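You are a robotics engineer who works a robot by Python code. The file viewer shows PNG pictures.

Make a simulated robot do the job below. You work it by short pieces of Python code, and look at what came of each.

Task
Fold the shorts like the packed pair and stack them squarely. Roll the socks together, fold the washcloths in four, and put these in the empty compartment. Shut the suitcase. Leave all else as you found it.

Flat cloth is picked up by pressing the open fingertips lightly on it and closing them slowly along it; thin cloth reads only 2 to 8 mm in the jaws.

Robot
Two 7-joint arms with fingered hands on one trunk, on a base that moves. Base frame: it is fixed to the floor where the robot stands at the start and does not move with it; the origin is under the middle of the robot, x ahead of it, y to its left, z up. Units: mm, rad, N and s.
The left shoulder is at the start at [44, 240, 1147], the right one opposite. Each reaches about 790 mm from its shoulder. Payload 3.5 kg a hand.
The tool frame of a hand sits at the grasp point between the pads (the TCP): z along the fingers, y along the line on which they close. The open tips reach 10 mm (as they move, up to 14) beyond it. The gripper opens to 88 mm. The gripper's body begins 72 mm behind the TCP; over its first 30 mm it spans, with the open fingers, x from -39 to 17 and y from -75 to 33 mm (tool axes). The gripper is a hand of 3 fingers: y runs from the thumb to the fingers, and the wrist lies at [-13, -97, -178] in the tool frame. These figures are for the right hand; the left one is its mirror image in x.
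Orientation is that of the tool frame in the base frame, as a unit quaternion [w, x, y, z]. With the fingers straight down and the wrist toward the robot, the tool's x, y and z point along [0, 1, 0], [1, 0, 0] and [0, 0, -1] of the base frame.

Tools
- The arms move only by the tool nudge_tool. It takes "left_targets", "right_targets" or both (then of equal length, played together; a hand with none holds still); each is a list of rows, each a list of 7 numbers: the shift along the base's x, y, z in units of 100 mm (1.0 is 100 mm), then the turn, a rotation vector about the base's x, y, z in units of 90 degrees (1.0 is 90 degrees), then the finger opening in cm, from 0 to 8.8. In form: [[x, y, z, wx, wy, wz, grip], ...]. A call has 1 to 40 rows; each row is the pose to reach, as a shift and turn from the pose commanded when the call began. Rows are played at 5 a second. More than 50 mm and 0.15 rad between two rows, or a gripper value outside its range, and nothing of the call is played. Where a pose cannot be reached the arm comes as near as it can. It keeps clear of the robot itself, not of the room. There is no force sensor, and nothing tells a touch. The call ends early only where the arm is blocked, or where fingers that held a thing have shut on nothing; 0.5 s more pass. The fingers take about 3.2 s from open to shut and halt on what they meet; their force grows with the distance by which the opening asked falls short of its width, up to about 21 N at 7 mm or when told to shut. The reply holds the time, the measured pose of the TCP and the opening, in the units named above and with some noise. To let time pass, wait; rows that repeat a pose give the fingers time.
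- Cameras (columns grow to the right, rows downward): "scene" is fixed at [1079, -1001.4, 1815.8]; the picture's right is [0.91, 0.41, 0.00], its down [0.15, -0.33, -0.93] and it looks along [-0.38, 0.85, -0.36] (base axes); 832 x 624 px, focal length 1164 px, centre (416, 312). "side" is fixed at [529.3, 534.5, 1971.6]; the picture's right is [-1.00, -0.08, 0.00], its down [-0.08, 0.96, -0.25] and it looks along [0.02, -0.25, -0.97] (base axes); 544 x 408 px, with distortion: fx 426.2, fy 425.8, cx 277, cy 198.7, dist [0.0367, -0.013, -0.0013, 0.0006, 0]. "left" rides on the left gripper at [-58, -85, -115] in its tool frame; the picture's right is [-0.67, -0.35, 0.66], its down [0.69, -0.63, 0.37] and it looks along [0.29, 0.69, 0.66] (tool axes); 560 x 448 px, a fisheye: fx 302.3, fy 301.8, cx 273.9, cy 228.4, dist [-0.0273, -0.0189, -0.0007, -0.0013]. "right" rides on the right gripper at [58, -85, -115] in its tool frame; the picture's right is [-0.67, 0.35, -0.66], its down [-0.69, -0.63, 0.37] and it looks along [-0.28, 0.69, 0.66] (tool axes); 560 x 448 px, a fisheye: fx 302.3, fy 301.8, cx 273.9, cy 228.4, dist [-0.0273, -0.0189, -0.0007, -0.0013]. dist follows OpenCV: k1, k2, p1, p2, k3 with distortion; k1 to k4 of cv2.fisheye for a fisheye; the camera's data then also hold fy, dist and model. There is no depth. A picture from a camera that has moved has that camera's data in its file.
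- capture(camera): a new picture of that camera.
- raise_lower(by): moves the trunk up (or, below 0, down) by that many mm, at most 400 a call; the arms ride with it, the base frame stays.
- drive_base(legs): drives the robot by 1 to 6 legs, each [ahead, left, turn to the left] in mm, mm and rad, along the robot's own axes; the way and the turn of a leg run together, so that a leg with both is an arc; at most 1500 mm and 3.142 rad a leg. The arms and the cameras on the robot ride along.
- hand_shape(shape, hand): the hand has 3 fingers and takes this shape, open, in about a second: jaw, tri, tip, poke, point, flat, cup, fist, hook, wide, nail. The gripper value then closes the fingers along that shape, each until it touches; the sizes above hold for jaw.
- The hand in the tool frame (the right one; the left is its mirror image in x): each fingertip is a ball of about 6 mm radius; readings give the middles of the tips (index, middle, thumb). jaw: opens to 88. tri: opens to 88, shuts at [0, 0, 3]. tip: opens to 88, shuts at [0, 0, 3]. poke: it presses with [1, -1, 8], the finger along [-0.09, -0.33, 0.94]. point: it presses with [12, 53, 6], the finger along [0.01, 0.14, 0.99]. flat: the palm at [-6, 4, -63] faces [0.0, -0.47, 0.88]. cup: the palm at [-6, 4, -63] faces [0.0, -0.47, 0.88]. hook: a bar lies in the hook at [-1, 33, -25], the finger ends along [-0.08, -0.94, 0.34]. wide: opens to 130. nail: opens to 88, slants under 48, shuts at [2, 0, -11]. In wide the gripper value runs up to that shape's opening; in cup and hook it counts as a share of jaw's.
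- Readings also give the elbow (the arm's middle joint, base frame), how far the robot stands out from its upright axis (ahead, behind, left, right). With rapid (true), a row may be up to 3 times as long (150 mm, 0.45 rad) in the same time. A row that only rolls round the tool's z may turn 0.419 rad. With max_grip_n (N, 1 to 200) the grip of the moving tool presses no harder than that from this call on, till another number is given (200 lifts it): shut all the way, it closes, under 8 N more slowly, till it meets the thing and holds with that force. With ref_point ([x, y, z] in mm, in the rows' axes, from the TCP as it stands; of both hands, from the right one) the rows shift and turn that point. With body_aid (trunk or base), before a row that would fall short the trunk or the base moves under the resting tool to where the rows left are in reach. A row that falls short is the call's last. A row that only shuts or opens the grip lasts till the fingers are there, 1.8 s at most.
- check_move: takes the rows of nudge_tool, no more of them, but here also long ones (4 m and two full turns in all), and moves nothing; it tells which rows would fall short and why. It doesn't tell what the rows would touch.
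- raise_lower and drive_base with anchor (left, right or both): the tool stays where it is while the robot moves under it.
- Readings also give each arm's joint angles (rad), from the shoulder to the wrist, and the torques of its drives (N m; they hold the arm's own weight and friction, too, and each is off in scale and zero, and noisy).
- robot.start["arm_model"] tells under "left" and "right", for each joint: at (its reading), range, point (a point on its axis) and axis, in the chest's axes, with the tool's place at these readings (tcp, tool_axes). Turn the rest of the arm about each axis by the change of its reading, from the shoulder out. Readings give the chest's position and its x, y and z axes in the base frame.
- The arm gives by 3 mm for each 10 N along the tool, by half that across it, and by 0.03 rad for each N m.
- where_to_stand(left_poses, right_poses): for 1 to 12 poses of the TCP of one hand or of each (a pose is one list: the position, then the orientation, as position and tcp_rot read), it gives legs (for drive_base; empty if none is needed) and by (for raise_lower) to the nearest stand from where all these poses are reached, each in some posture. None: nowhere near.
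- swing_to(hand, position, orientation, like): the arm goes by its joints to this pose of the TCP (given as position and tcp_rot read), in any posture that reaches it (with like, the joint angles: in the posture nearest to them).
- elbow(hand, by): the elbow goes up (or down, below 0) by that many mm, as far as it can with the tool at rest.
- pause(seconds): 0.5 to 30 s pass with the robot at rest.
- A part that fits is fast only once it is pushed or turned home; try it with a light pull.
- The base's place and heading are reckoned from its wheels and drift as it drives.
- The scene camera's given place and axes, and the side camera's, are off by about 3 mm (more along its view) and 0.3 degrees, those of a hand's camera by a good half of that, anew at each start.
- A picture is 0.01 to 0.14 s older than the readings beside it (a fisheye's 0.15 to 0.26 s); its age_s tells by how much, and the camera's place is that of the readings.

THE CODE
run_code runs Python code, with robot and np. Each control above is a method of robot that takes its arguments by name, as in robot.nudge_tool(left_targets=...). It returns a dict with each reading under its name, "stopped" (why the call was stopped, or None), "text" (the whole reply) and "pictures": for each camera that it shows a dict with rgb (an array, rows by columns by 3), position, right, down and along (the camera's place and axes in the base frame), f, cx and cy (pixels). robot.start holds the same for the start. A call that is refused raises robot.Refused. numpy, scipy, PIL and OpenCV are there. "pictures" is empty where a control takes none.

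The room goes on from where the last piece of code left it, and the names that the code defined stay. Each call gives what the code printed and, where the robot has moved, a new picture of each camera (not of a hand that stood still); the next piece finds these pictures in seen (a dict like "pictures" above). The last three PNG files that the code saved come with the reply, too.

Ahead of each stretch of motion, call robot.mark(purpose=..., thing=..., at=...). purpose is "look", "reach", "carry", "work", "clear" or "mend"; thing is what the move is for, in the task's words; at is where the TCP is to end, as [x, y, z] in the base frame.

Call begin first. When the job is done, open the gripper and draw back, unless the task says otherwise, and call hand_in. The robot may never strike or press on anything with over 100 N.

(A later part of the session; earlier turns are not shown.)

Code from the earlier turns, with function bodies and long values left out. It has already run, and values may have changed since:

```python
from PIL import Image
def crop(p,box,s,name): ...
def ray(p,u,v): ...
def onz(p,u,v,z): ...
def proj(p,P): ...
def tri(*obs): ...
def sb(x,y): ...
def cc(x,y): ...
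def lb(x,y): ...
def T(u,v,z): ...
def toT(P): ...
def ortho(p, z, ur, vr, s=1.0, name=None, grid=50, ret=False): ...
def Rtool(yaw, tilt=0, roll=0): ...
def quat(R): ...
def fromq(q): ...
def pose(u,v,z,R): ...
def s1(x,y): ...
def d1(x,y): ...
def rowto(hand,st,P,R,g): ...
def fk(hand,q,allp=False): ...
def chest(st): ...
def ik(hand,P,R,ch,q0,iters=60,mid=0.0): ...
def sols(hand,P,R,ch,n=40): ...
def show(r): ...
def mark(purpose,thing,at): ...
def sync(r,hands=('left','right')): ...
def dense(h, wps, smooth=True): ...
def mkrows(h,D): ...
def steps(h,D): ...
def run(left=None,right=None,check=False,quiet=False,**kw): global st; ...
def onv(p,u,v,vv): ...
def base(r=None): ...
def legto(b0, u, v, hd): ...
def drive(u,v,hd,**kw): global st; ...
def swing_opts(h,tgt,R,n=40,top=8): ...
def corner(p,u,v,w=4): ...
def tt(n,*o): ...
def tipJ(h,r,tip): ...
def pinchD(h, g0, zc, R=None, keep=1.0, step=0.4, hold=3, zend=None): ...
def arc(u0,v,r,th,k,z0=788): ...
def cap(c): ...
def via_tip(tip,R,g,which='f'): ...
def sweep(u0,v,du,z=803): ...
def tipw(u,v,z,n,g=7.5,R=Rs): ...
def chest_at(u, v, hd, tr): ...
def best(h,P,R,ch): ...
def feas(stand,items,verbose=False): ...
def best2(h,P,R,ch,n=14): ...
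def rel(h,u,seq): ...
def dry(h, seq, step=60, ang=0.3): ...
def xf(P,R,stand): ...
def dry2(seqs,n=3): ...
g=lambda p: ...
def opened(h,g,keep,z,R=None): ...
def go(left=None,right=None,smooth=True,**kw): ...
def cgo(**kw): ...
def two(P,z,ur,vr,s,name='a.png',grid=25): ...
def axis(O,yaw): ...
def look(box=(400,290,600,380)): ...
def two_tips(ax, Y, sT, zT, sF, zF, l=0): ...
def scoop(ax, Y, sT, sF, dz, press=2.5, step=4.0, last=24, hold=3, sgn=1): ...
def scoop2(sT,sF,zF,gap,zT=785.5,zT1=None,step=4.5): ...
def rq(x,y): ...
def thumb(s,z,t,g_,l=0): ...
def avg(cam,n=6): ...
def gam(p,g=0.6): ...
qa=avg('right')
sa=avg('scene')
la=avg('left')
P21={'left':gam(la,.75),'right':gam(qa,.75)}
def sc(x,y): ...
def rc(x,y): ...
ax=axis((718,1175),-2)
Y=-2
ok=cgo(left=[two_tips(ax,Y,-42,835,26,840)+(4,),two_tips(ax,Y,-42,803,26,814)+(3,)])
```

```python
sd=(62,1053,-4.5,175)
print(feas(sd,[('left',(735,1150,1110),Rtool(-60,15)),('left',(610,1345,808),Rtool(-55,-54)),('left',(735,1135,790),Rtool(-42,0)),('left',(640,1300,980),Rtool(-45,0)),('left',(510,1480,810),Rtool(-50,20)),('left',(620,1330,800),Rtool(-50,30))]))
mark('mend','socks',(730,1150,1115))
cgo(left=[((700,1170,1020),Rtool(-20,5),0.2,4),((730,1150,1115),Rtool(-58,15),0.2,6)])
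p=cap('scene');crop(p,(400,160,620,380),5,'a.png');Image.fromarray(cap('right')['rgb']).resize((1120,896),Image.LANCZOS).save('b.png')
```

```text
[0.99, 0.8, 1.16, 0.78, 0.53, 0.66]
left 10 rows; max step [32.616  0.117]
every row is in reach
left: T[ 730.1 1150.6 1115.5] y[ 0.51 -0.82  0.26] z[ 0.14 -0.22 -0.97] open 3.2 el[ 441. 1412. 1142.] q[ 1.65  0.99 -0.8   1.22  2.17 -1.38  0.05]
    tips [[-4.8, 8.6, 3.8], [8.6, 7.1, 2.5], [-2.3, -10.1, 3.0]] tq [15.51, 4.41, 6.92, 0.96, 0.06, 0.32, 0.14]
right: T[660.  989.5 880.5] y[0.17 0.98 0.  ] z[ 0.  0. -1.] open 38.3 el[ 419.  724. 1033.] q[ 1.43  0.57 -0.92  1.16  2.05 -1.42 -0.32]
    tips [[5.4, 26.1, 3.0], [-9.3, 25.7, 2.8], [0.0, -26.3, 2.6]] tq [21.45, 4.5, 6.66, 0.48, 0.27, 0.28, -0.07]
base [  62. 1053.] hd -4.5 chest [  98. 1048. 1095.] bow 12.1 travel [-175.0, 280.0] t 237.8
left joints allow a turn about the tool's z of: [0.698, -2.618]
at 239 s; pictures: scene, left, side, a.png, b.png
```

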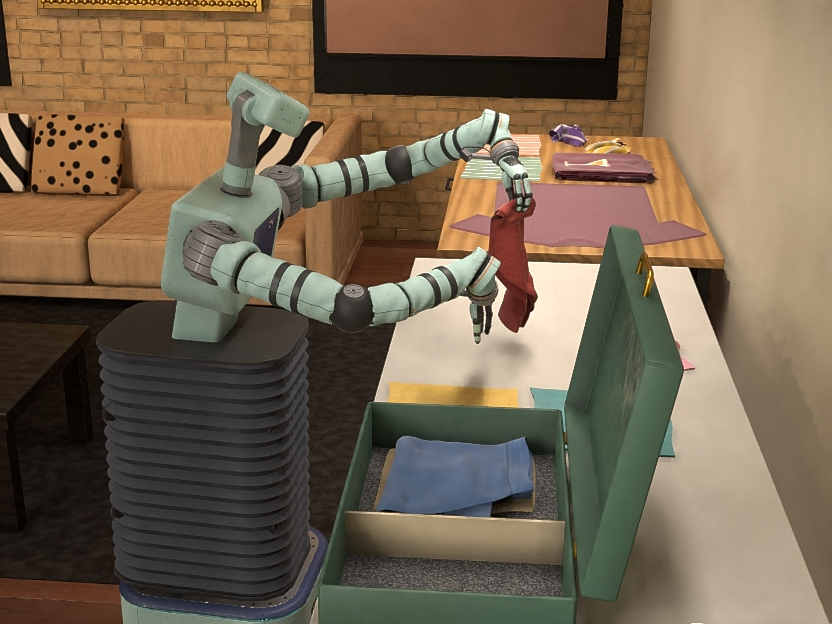

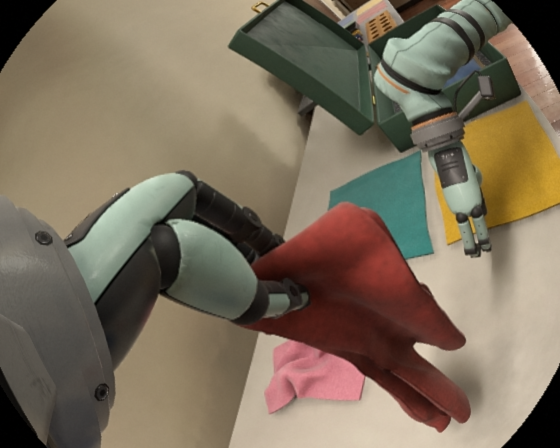

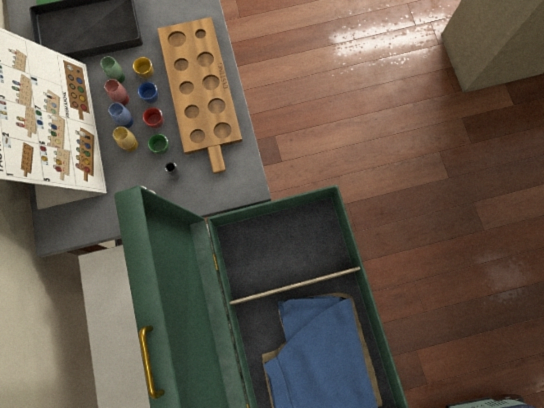

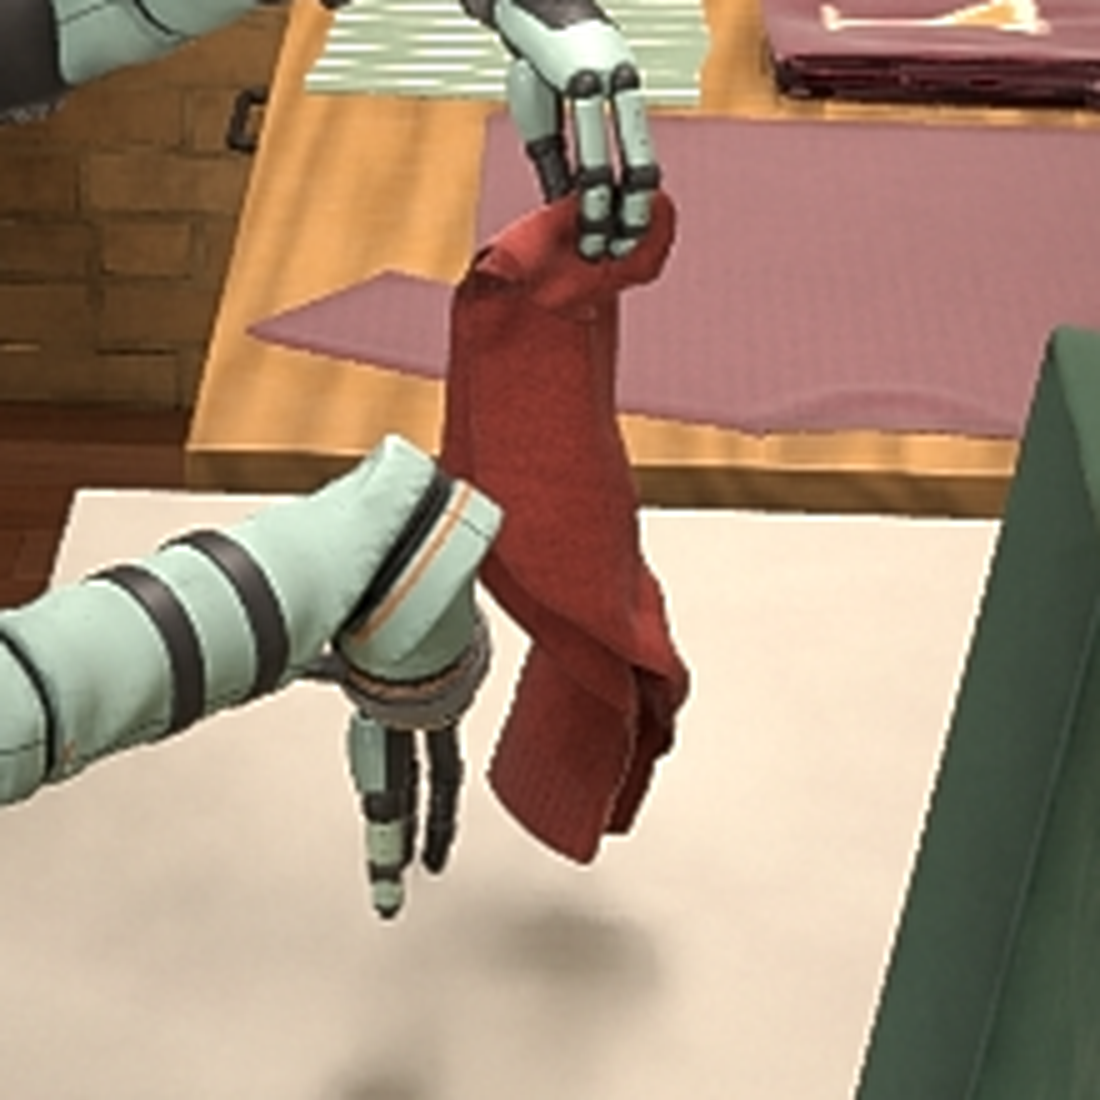

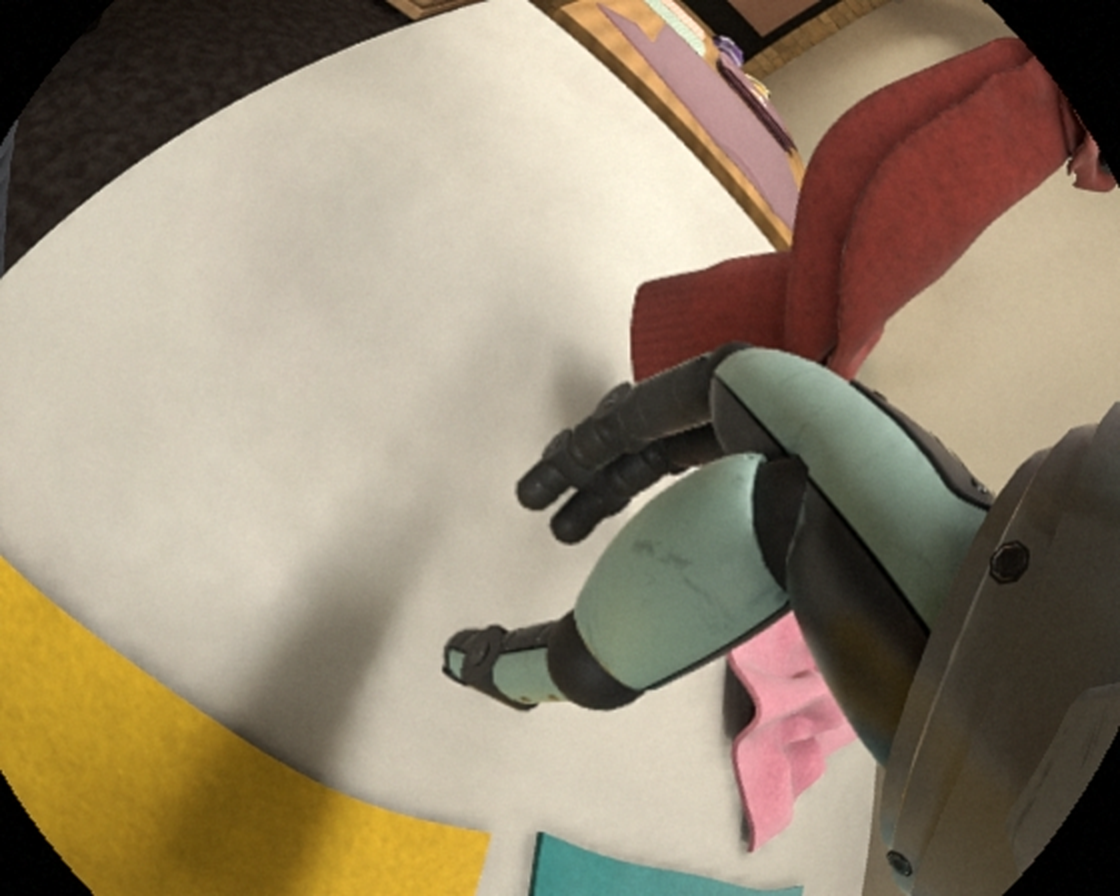

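```python
qa=avg('right');sa=avg('scene');la=avg('left')
crop(gam(sa,.55),(480,250,550,340),11,'a.png');crop(gam(la,.55),(320,260,490,445),5,'b.png');crop(gam(qa,.55),(300,10,560,220),4,'c.png')
tt('A',(sa,498,315),(qa,320,142.5));tt('A',(la,468,418),(qa,320,142.5));tt('A2',(la,443,431),(qa,320,142.5))
for z in (820,830,840,850): print(z,toT(onz(sa,518,332.4,z)).round(),toT(onz(sa,525.6,326.4,z)).round())
```

```text
A [ 675.5 1141.2  871.9] [9.6, 9.6] [(498, 315), (320, 142.5)]
A [ 699.5 1211.8  846.4] [4.7, 4.7] [(468, 418), (320, 142.5)]
A2 [ 718.9 1228.4  839.5] [7.7, 7.7] [(443, 431), (320, 142.5)]
820 [ 719. 1144.  820.] [ 737. 1182.  820.]
830 [ 719. 1119.  830.] [ 736. 1157.  830.]
840 [ 718. 1095.  840.] [ 736. 1132.  840.]
850 [ 718. 1070.  850.] [ 735. 1107.  850.]
at 248 s; pictures: a.png, b.png, c.png
```

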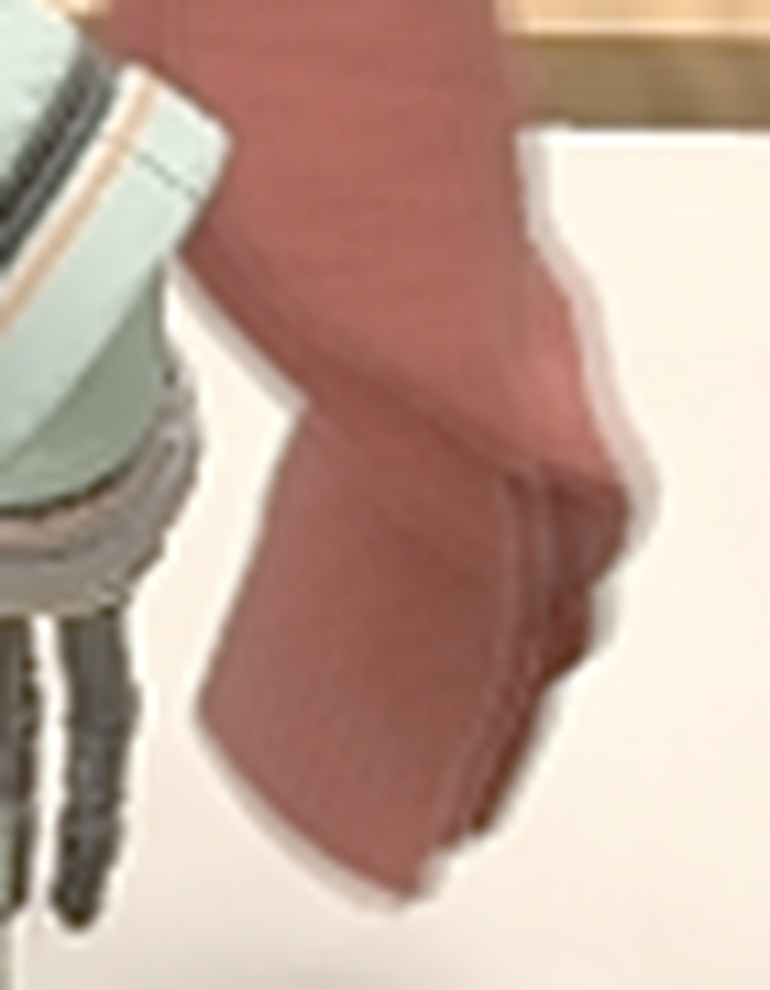

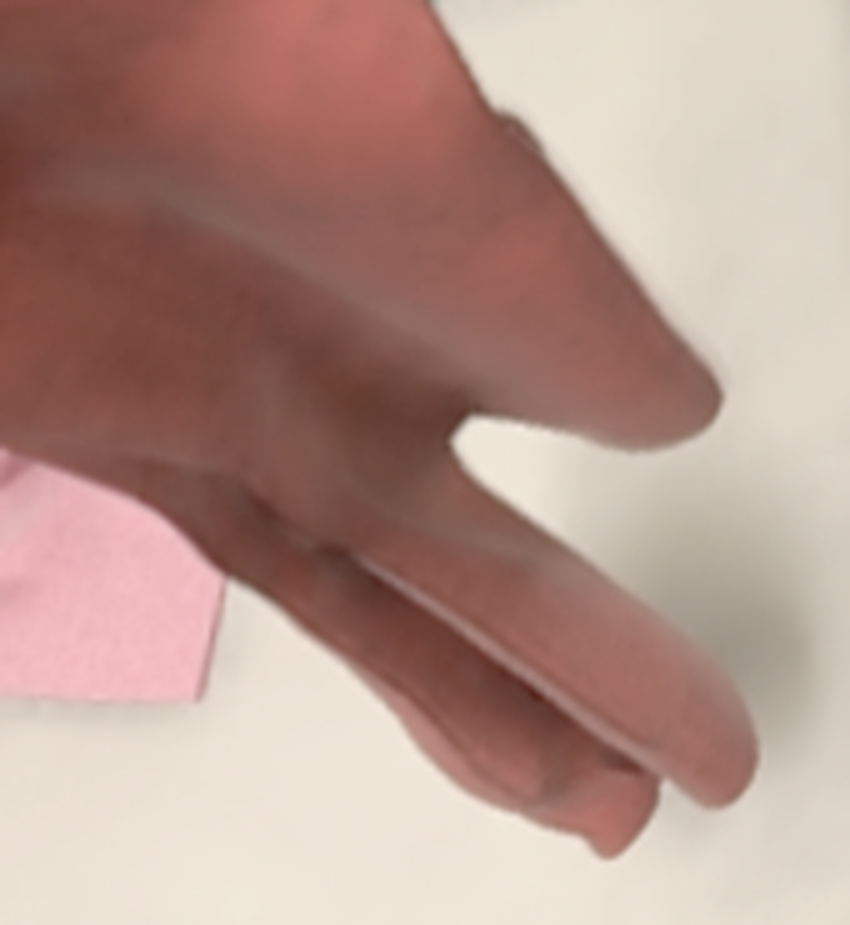

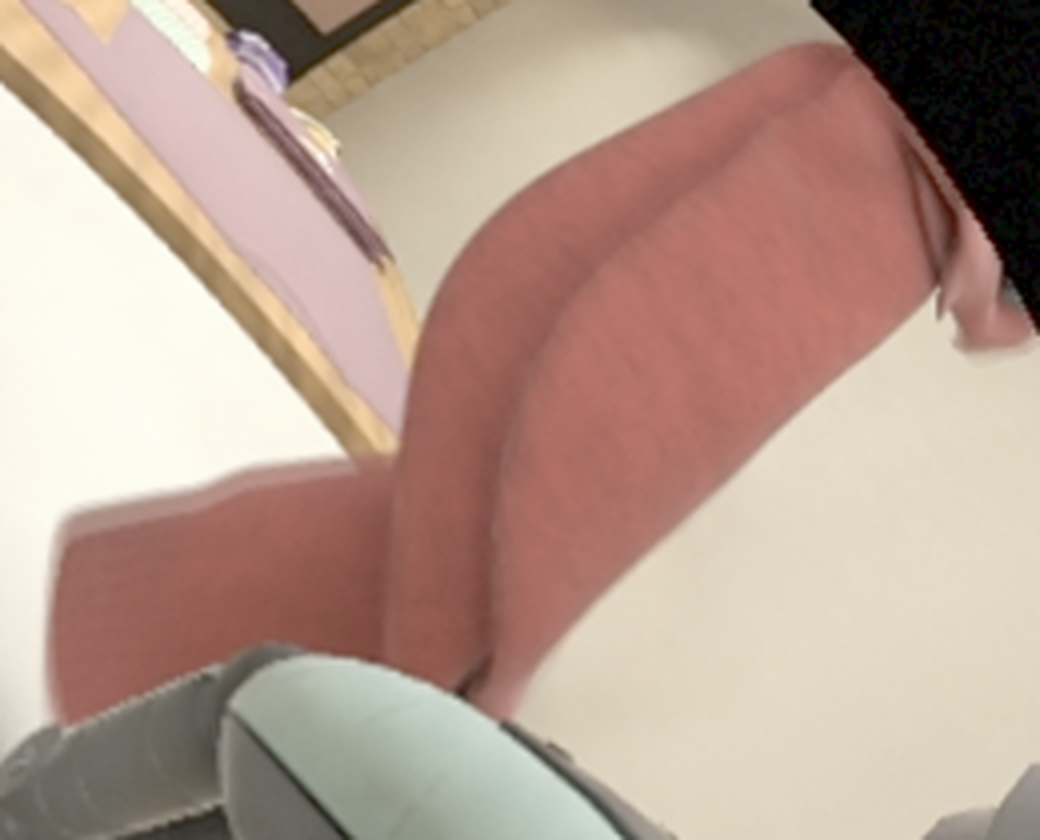

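```python
mark('mend','socks',(622,1290,860))
W=[((736,1128,1102),Rtool(-90,10),0.2,6),((724,1132,1062),Rtool(-90,8),0.2,3),((685,1152,1015),Rtool(-80,4),0.2,3),((645,1215,935),Rtool(-62,-5),0.2,5),((622,1290,860),Rtool(-58,-25),0.2,5)]
cgo(left=W)
q=look(box=(400,270,600,390))
P22={'left':cap('left'),'right':q}
two(P22,785,(540,820),(1060,1380),1.9,'c.png')
```

```text
left 22 rows; max step [28.628  0.094]
every row is in reach
left: T[ 621.9 1290.9  860.1] y[ 0.48 -0.77 -0.42] z[-0.22  0.36 -0.91] open 1.3 el[ 392. 1483. 1059.] q[ 1.21  1.15 -0.91  1.6   2.   -1.68  0.24]
    tips [[-2.8, 4.6, 1.6], [7.8, 6.9, 4.4], [4.2, -10.1, 2.8]] tq [13.57, 6.42, 7.43, 0.55, 0.05, 0.02, 0.05]
right: T[660.  989.9 880.4] y[0.17 0.98 0.  ] z[-0.  0. -1.] open 38.3 el[ 420.  724. 1033.] q[ 1.43  0.57 -0.92  1.16  2.05 -1.42 -0.32]
    tips [[5.4, 26.1, 3.0], [-9.3, 25.7, 2.8], [0.0, -26.3, 2.6]] tq [21.61, 5.15, 6.62, 0.9, 0.28, 0.3, -0.01]
base [  62. 1052.] hd -4.5 chest [  98. 1048. 1095.] bow 12.1 travel [-175.0, 280.0] t 252.4
left joints allow a turn about the tool's z of: [1.047, -2.443]
at 253 s; pictures: scene, left, side, a.png, b.png, c.png
```

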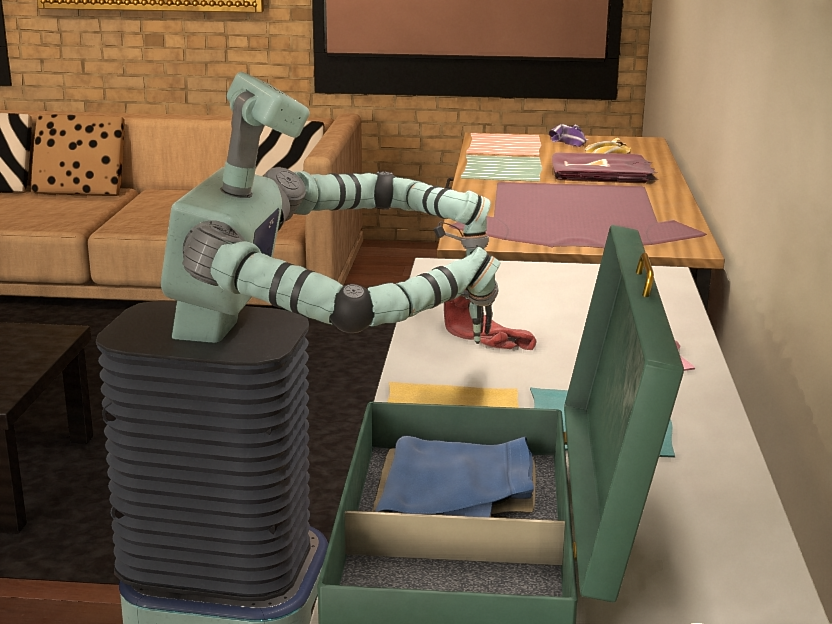

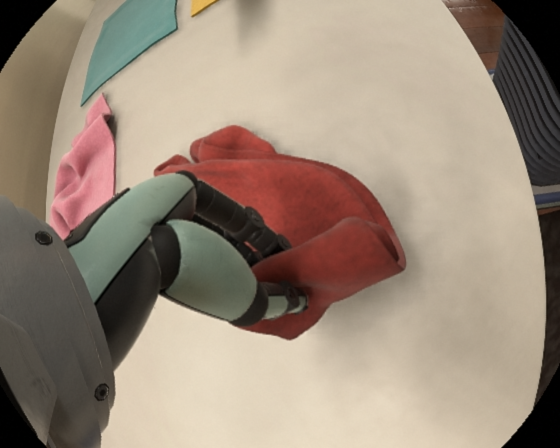

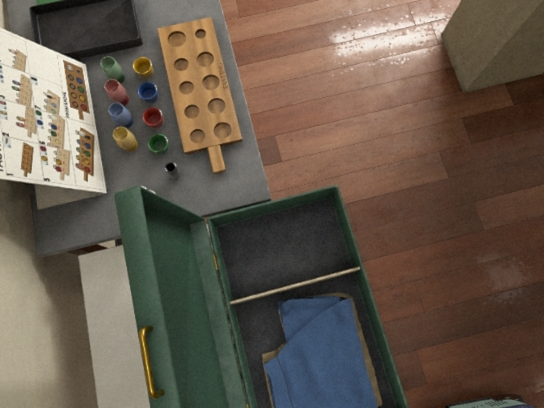

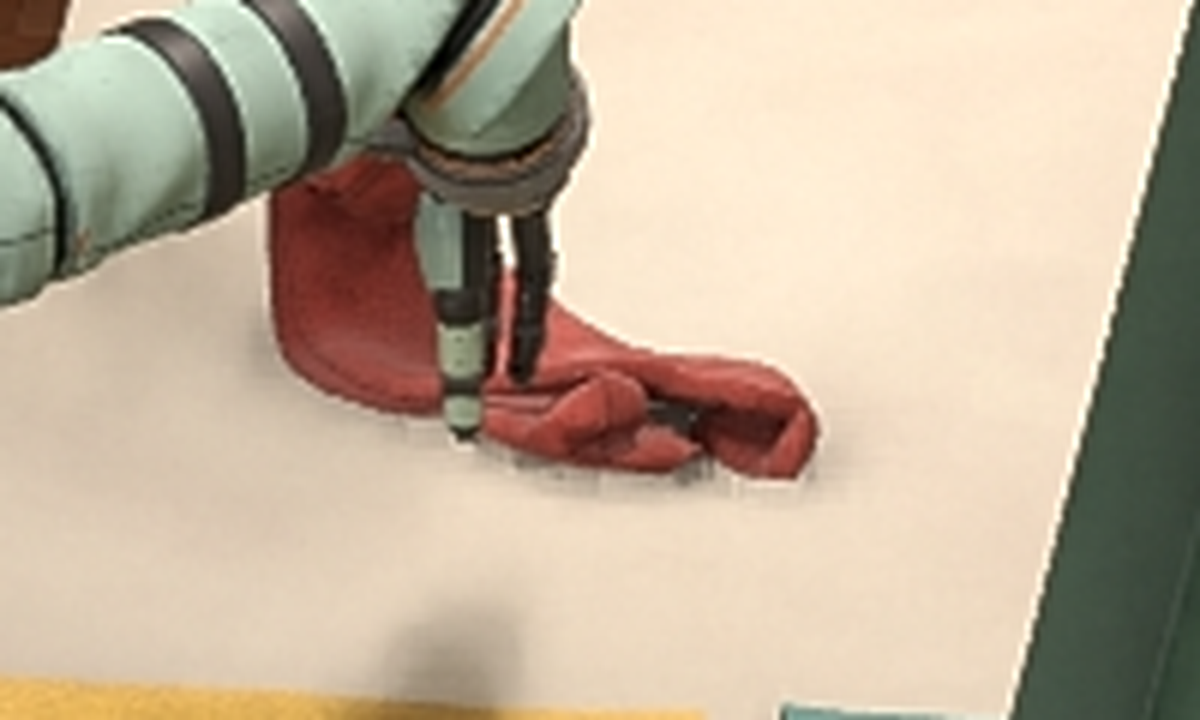

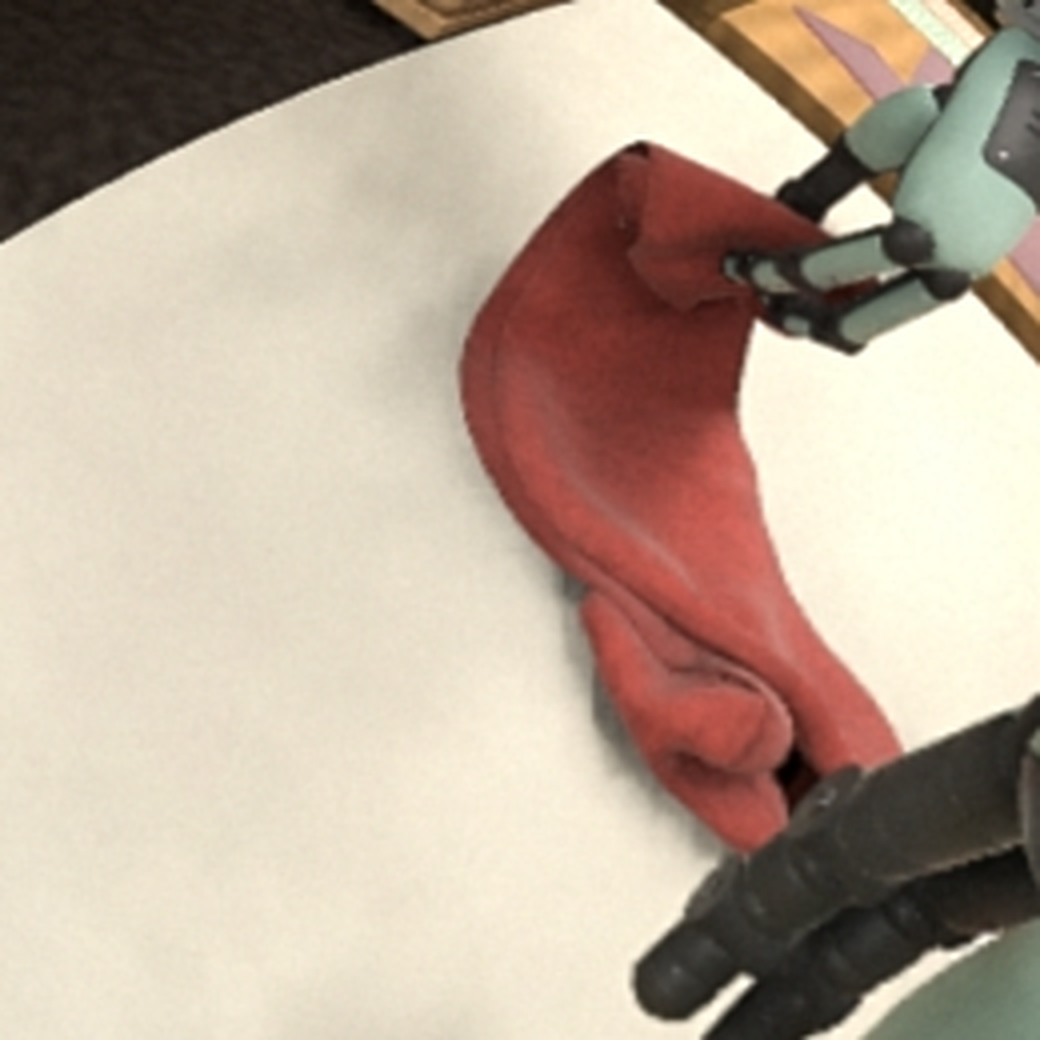

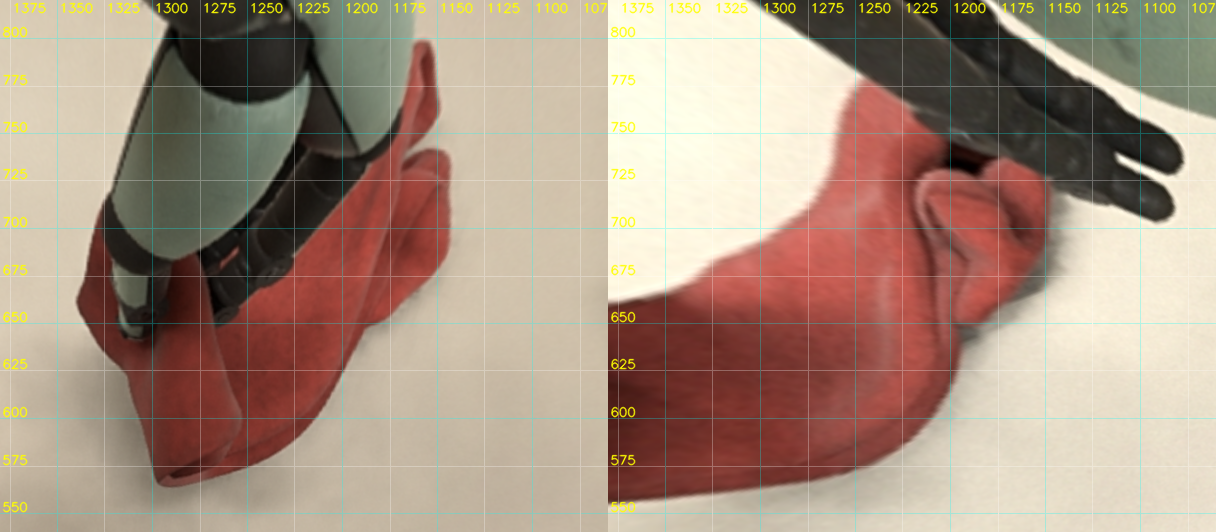

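```python
mark('mend','socks',(600,1430,845))
cgo(left=[((606,1350,850),Rtool(-60,-25),0.2,3),((600,1430,845),Rtool(-68,-28),0.2,4)])
qa=avg('right',2);sa=avg('scene',2);la=avg('left',2)
crop(gam(sa,.7),(420,270,560,360),8,'a.png');crop(gam(qa,.7),(200,0,380,170),6,'b.png');crop(gam(la,.7),(120,100,420,360),4,'c.png')
```

```text
left 7 rows; max step [26.368  0.037]
every row is in reach
left: T[ 599.6 1429.8  844.8] y[ 0.33 -0.82 -0.47] z[-0.17  0.44 -0.88] open 0.7 el[ 335. 1532. 1070.] q[ 1.    1.37 -0.8   1.52  2.11 -1.67 -0.26]
    tips [[-7.0, 7.7, 3.4], [8.2, 7.4, 2.6], [-3.1, -8.0, 2.3]] tq [10.58, 8.65, 6.97, 0.22, 0.06, 0.01, 0.13]
right: T[659.9 990.  880.4] y[0.17 0.98 0.  ] z[-0.  0. -1.] open 38.3 el[ 420.  724. 1033.] q[ 1.43  0.57 -0.92  1.16  2.05 -1.42 -0.32]
    tips [[5.4, 26.1, 3.0], [-9.3, 25.7, 2.8], [0.0, -26.3, 2.6]] tq [21.73, 4.4, 6.58, 0.63, 0.25, 0.31, -0.02]
base [  62. 1053.] hd -4.5 chest [  98. 1049. 1095.] bow 12.1 travel [-175.0, 280.0] t 255.7
left joints allow a turn about the tool's z of: [1.047, -2.269]
at 256 s; pictures: scene, left, side, a.png, b.png, c.png
```

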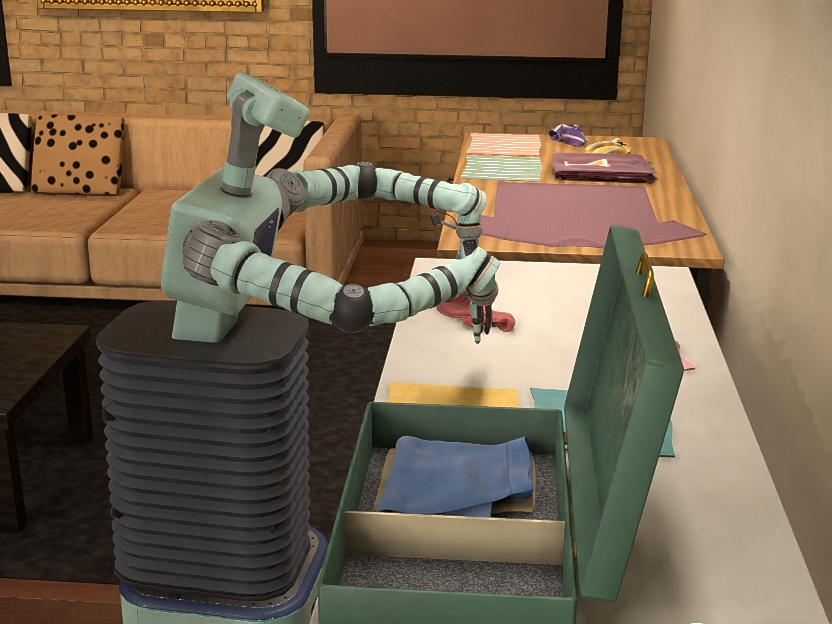

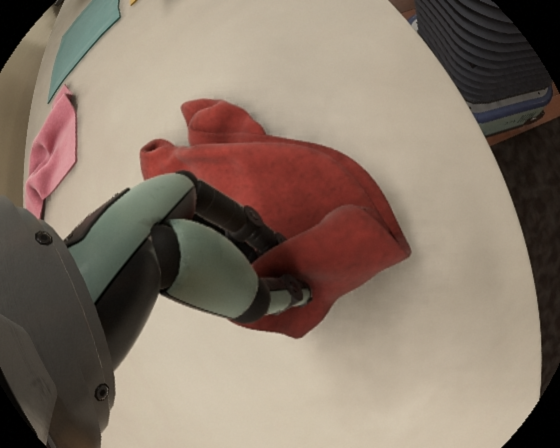

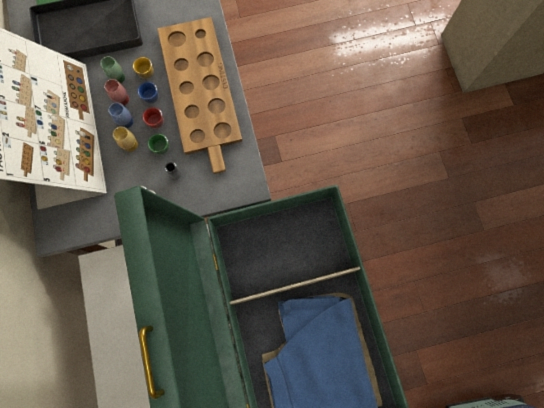

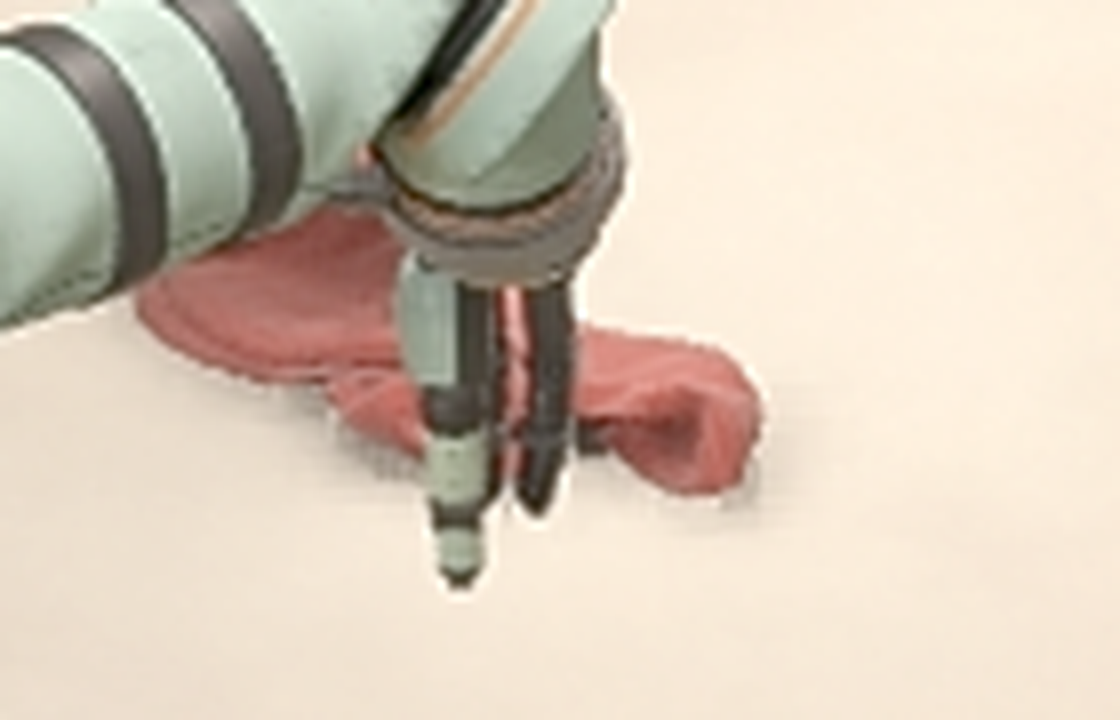

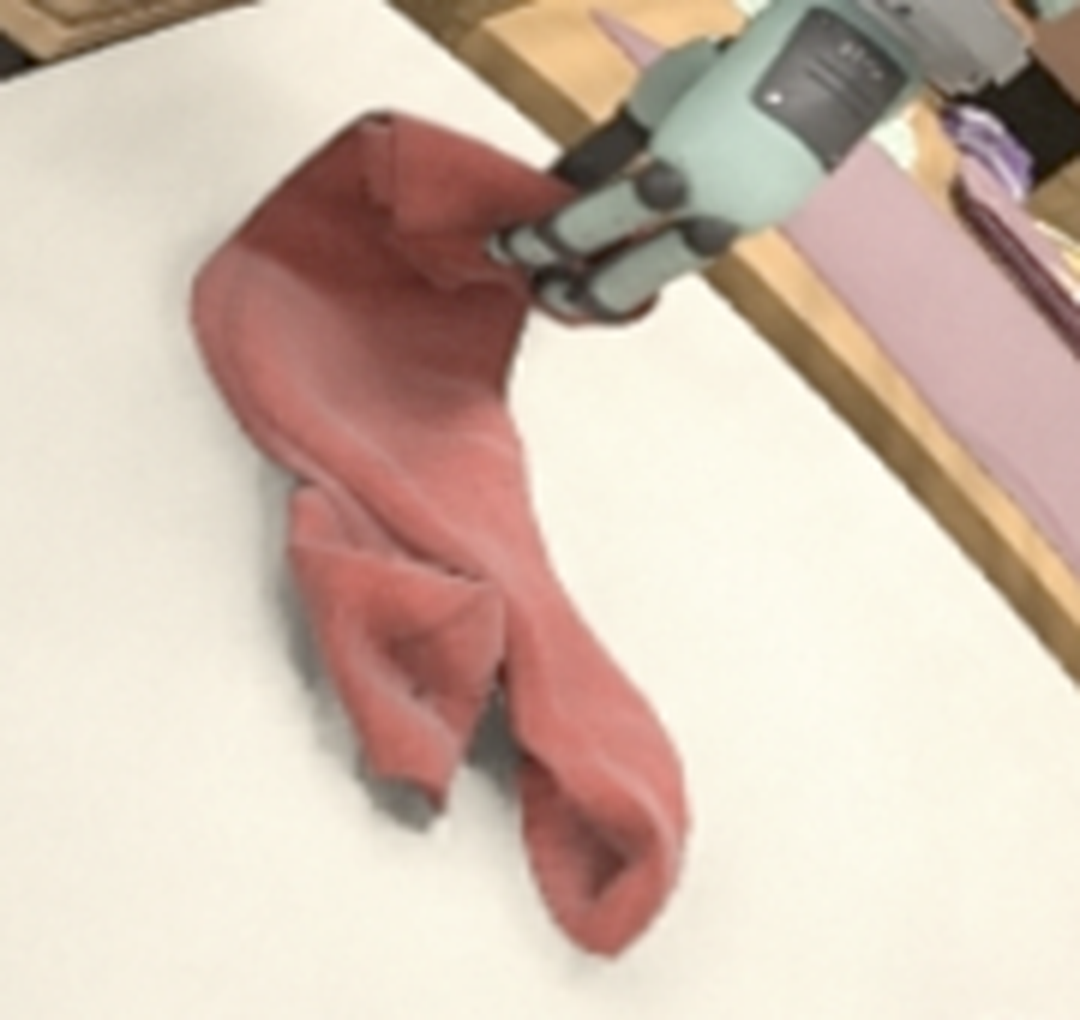

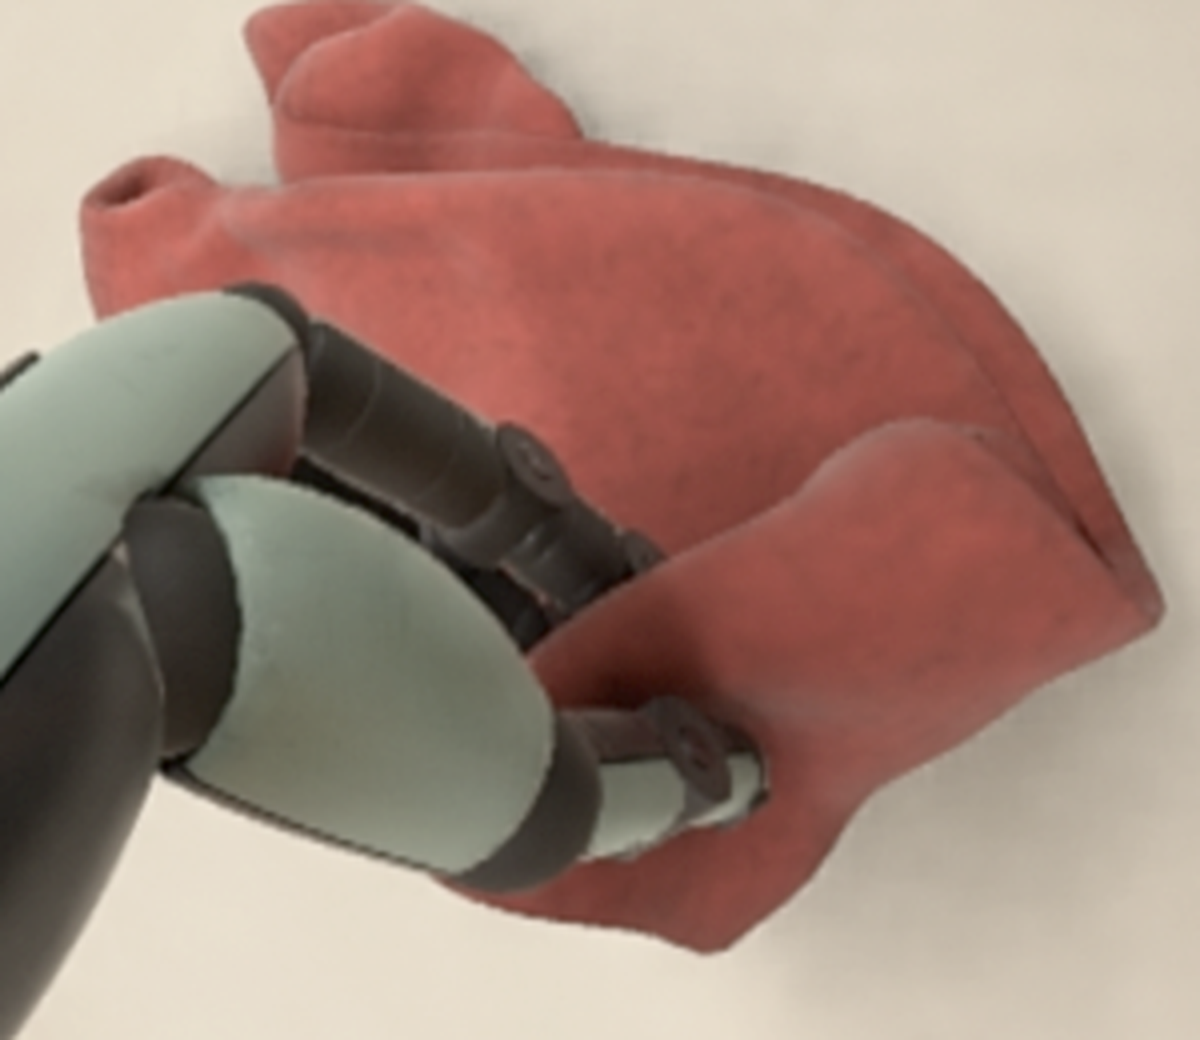

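```python
ax=axis((594,1462),-72);Y=-72
mark('work','socks',ax(25,805))
cgo(left=[(ax(14,828),Rtool(Y,-40),0.2,2),(ax(0,807),Rtool(Y,-55),0.2,3),two_tips(ax,Y,3,813,22,796)+(3,),two_tips(ax,Y,7,803,36,796)+(2,),two_tips(ax,Y,7,803,58,796)+(3,),two_tips(ax,Y,5,845,70,838)+(3,),two_tips(ax,Y,-28,852,52,856)+(3,)])
def look2(sb=(420,270,560,360),rb=(200,0,380,170),lb=(160,120,460,400)):
    global qa,sa,la
    qa=avg('right',2);sa=avg('scene',2);la=avg('left',2)
    crop(gam(sa,.7),sb,8,'a.png');crop(gam(qa,.7),rb,6,'b.png');crop(gam(la,.7),lb,4,'c.png')
look2()
```

```text
left 21 rows; max step [18.883  0.123]
every row is in reach
left: T[ 597.6 1451.   857.4] y[ 0.31 -0.95  0.05] z[ 0.02 -0.05 -1.  ] open 69.7 el[ 286. 1557. 1054.] q[ 0.65  1.42 -0.45  1.35  2.56 -1.48 -0.85]
    tips [[-4.6, 38.7, 3.4], [8.5, 40.3, 3.3], [-0.3, -40.9, 3.3]] tq [8.44, 11.1, 7.27, 0.89, 0.37, 0.07, 0.11]
right: T[660.  990.1 880.3] y[0.17 0.98 0.  ] z[-0.  0. -1.] open 38.3 el[ 420.  724. 1033.] q[ 1.43  0.57 -0.92  1.16  2.05 -1.42 -0.32]
    tips [[5.4, 26.1, 3.0], [-9.3, 25.7, 2.8], [0.0, -26.3, 2.6]] tq [21.72, 4.65, 6.66, 0.66, 0.26, 0.28, -0.01]
base [  62. 1053.] hd -4.5 chest [  97. 1049. 1095.] bow 12.1 travel [-175.0, 280.0] t 260.9
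left joints allow a turn about the tool's z of: [0.873, -0.873]
at 261 s; pictures: scene, left, side, a.png, b.png, c.png
```

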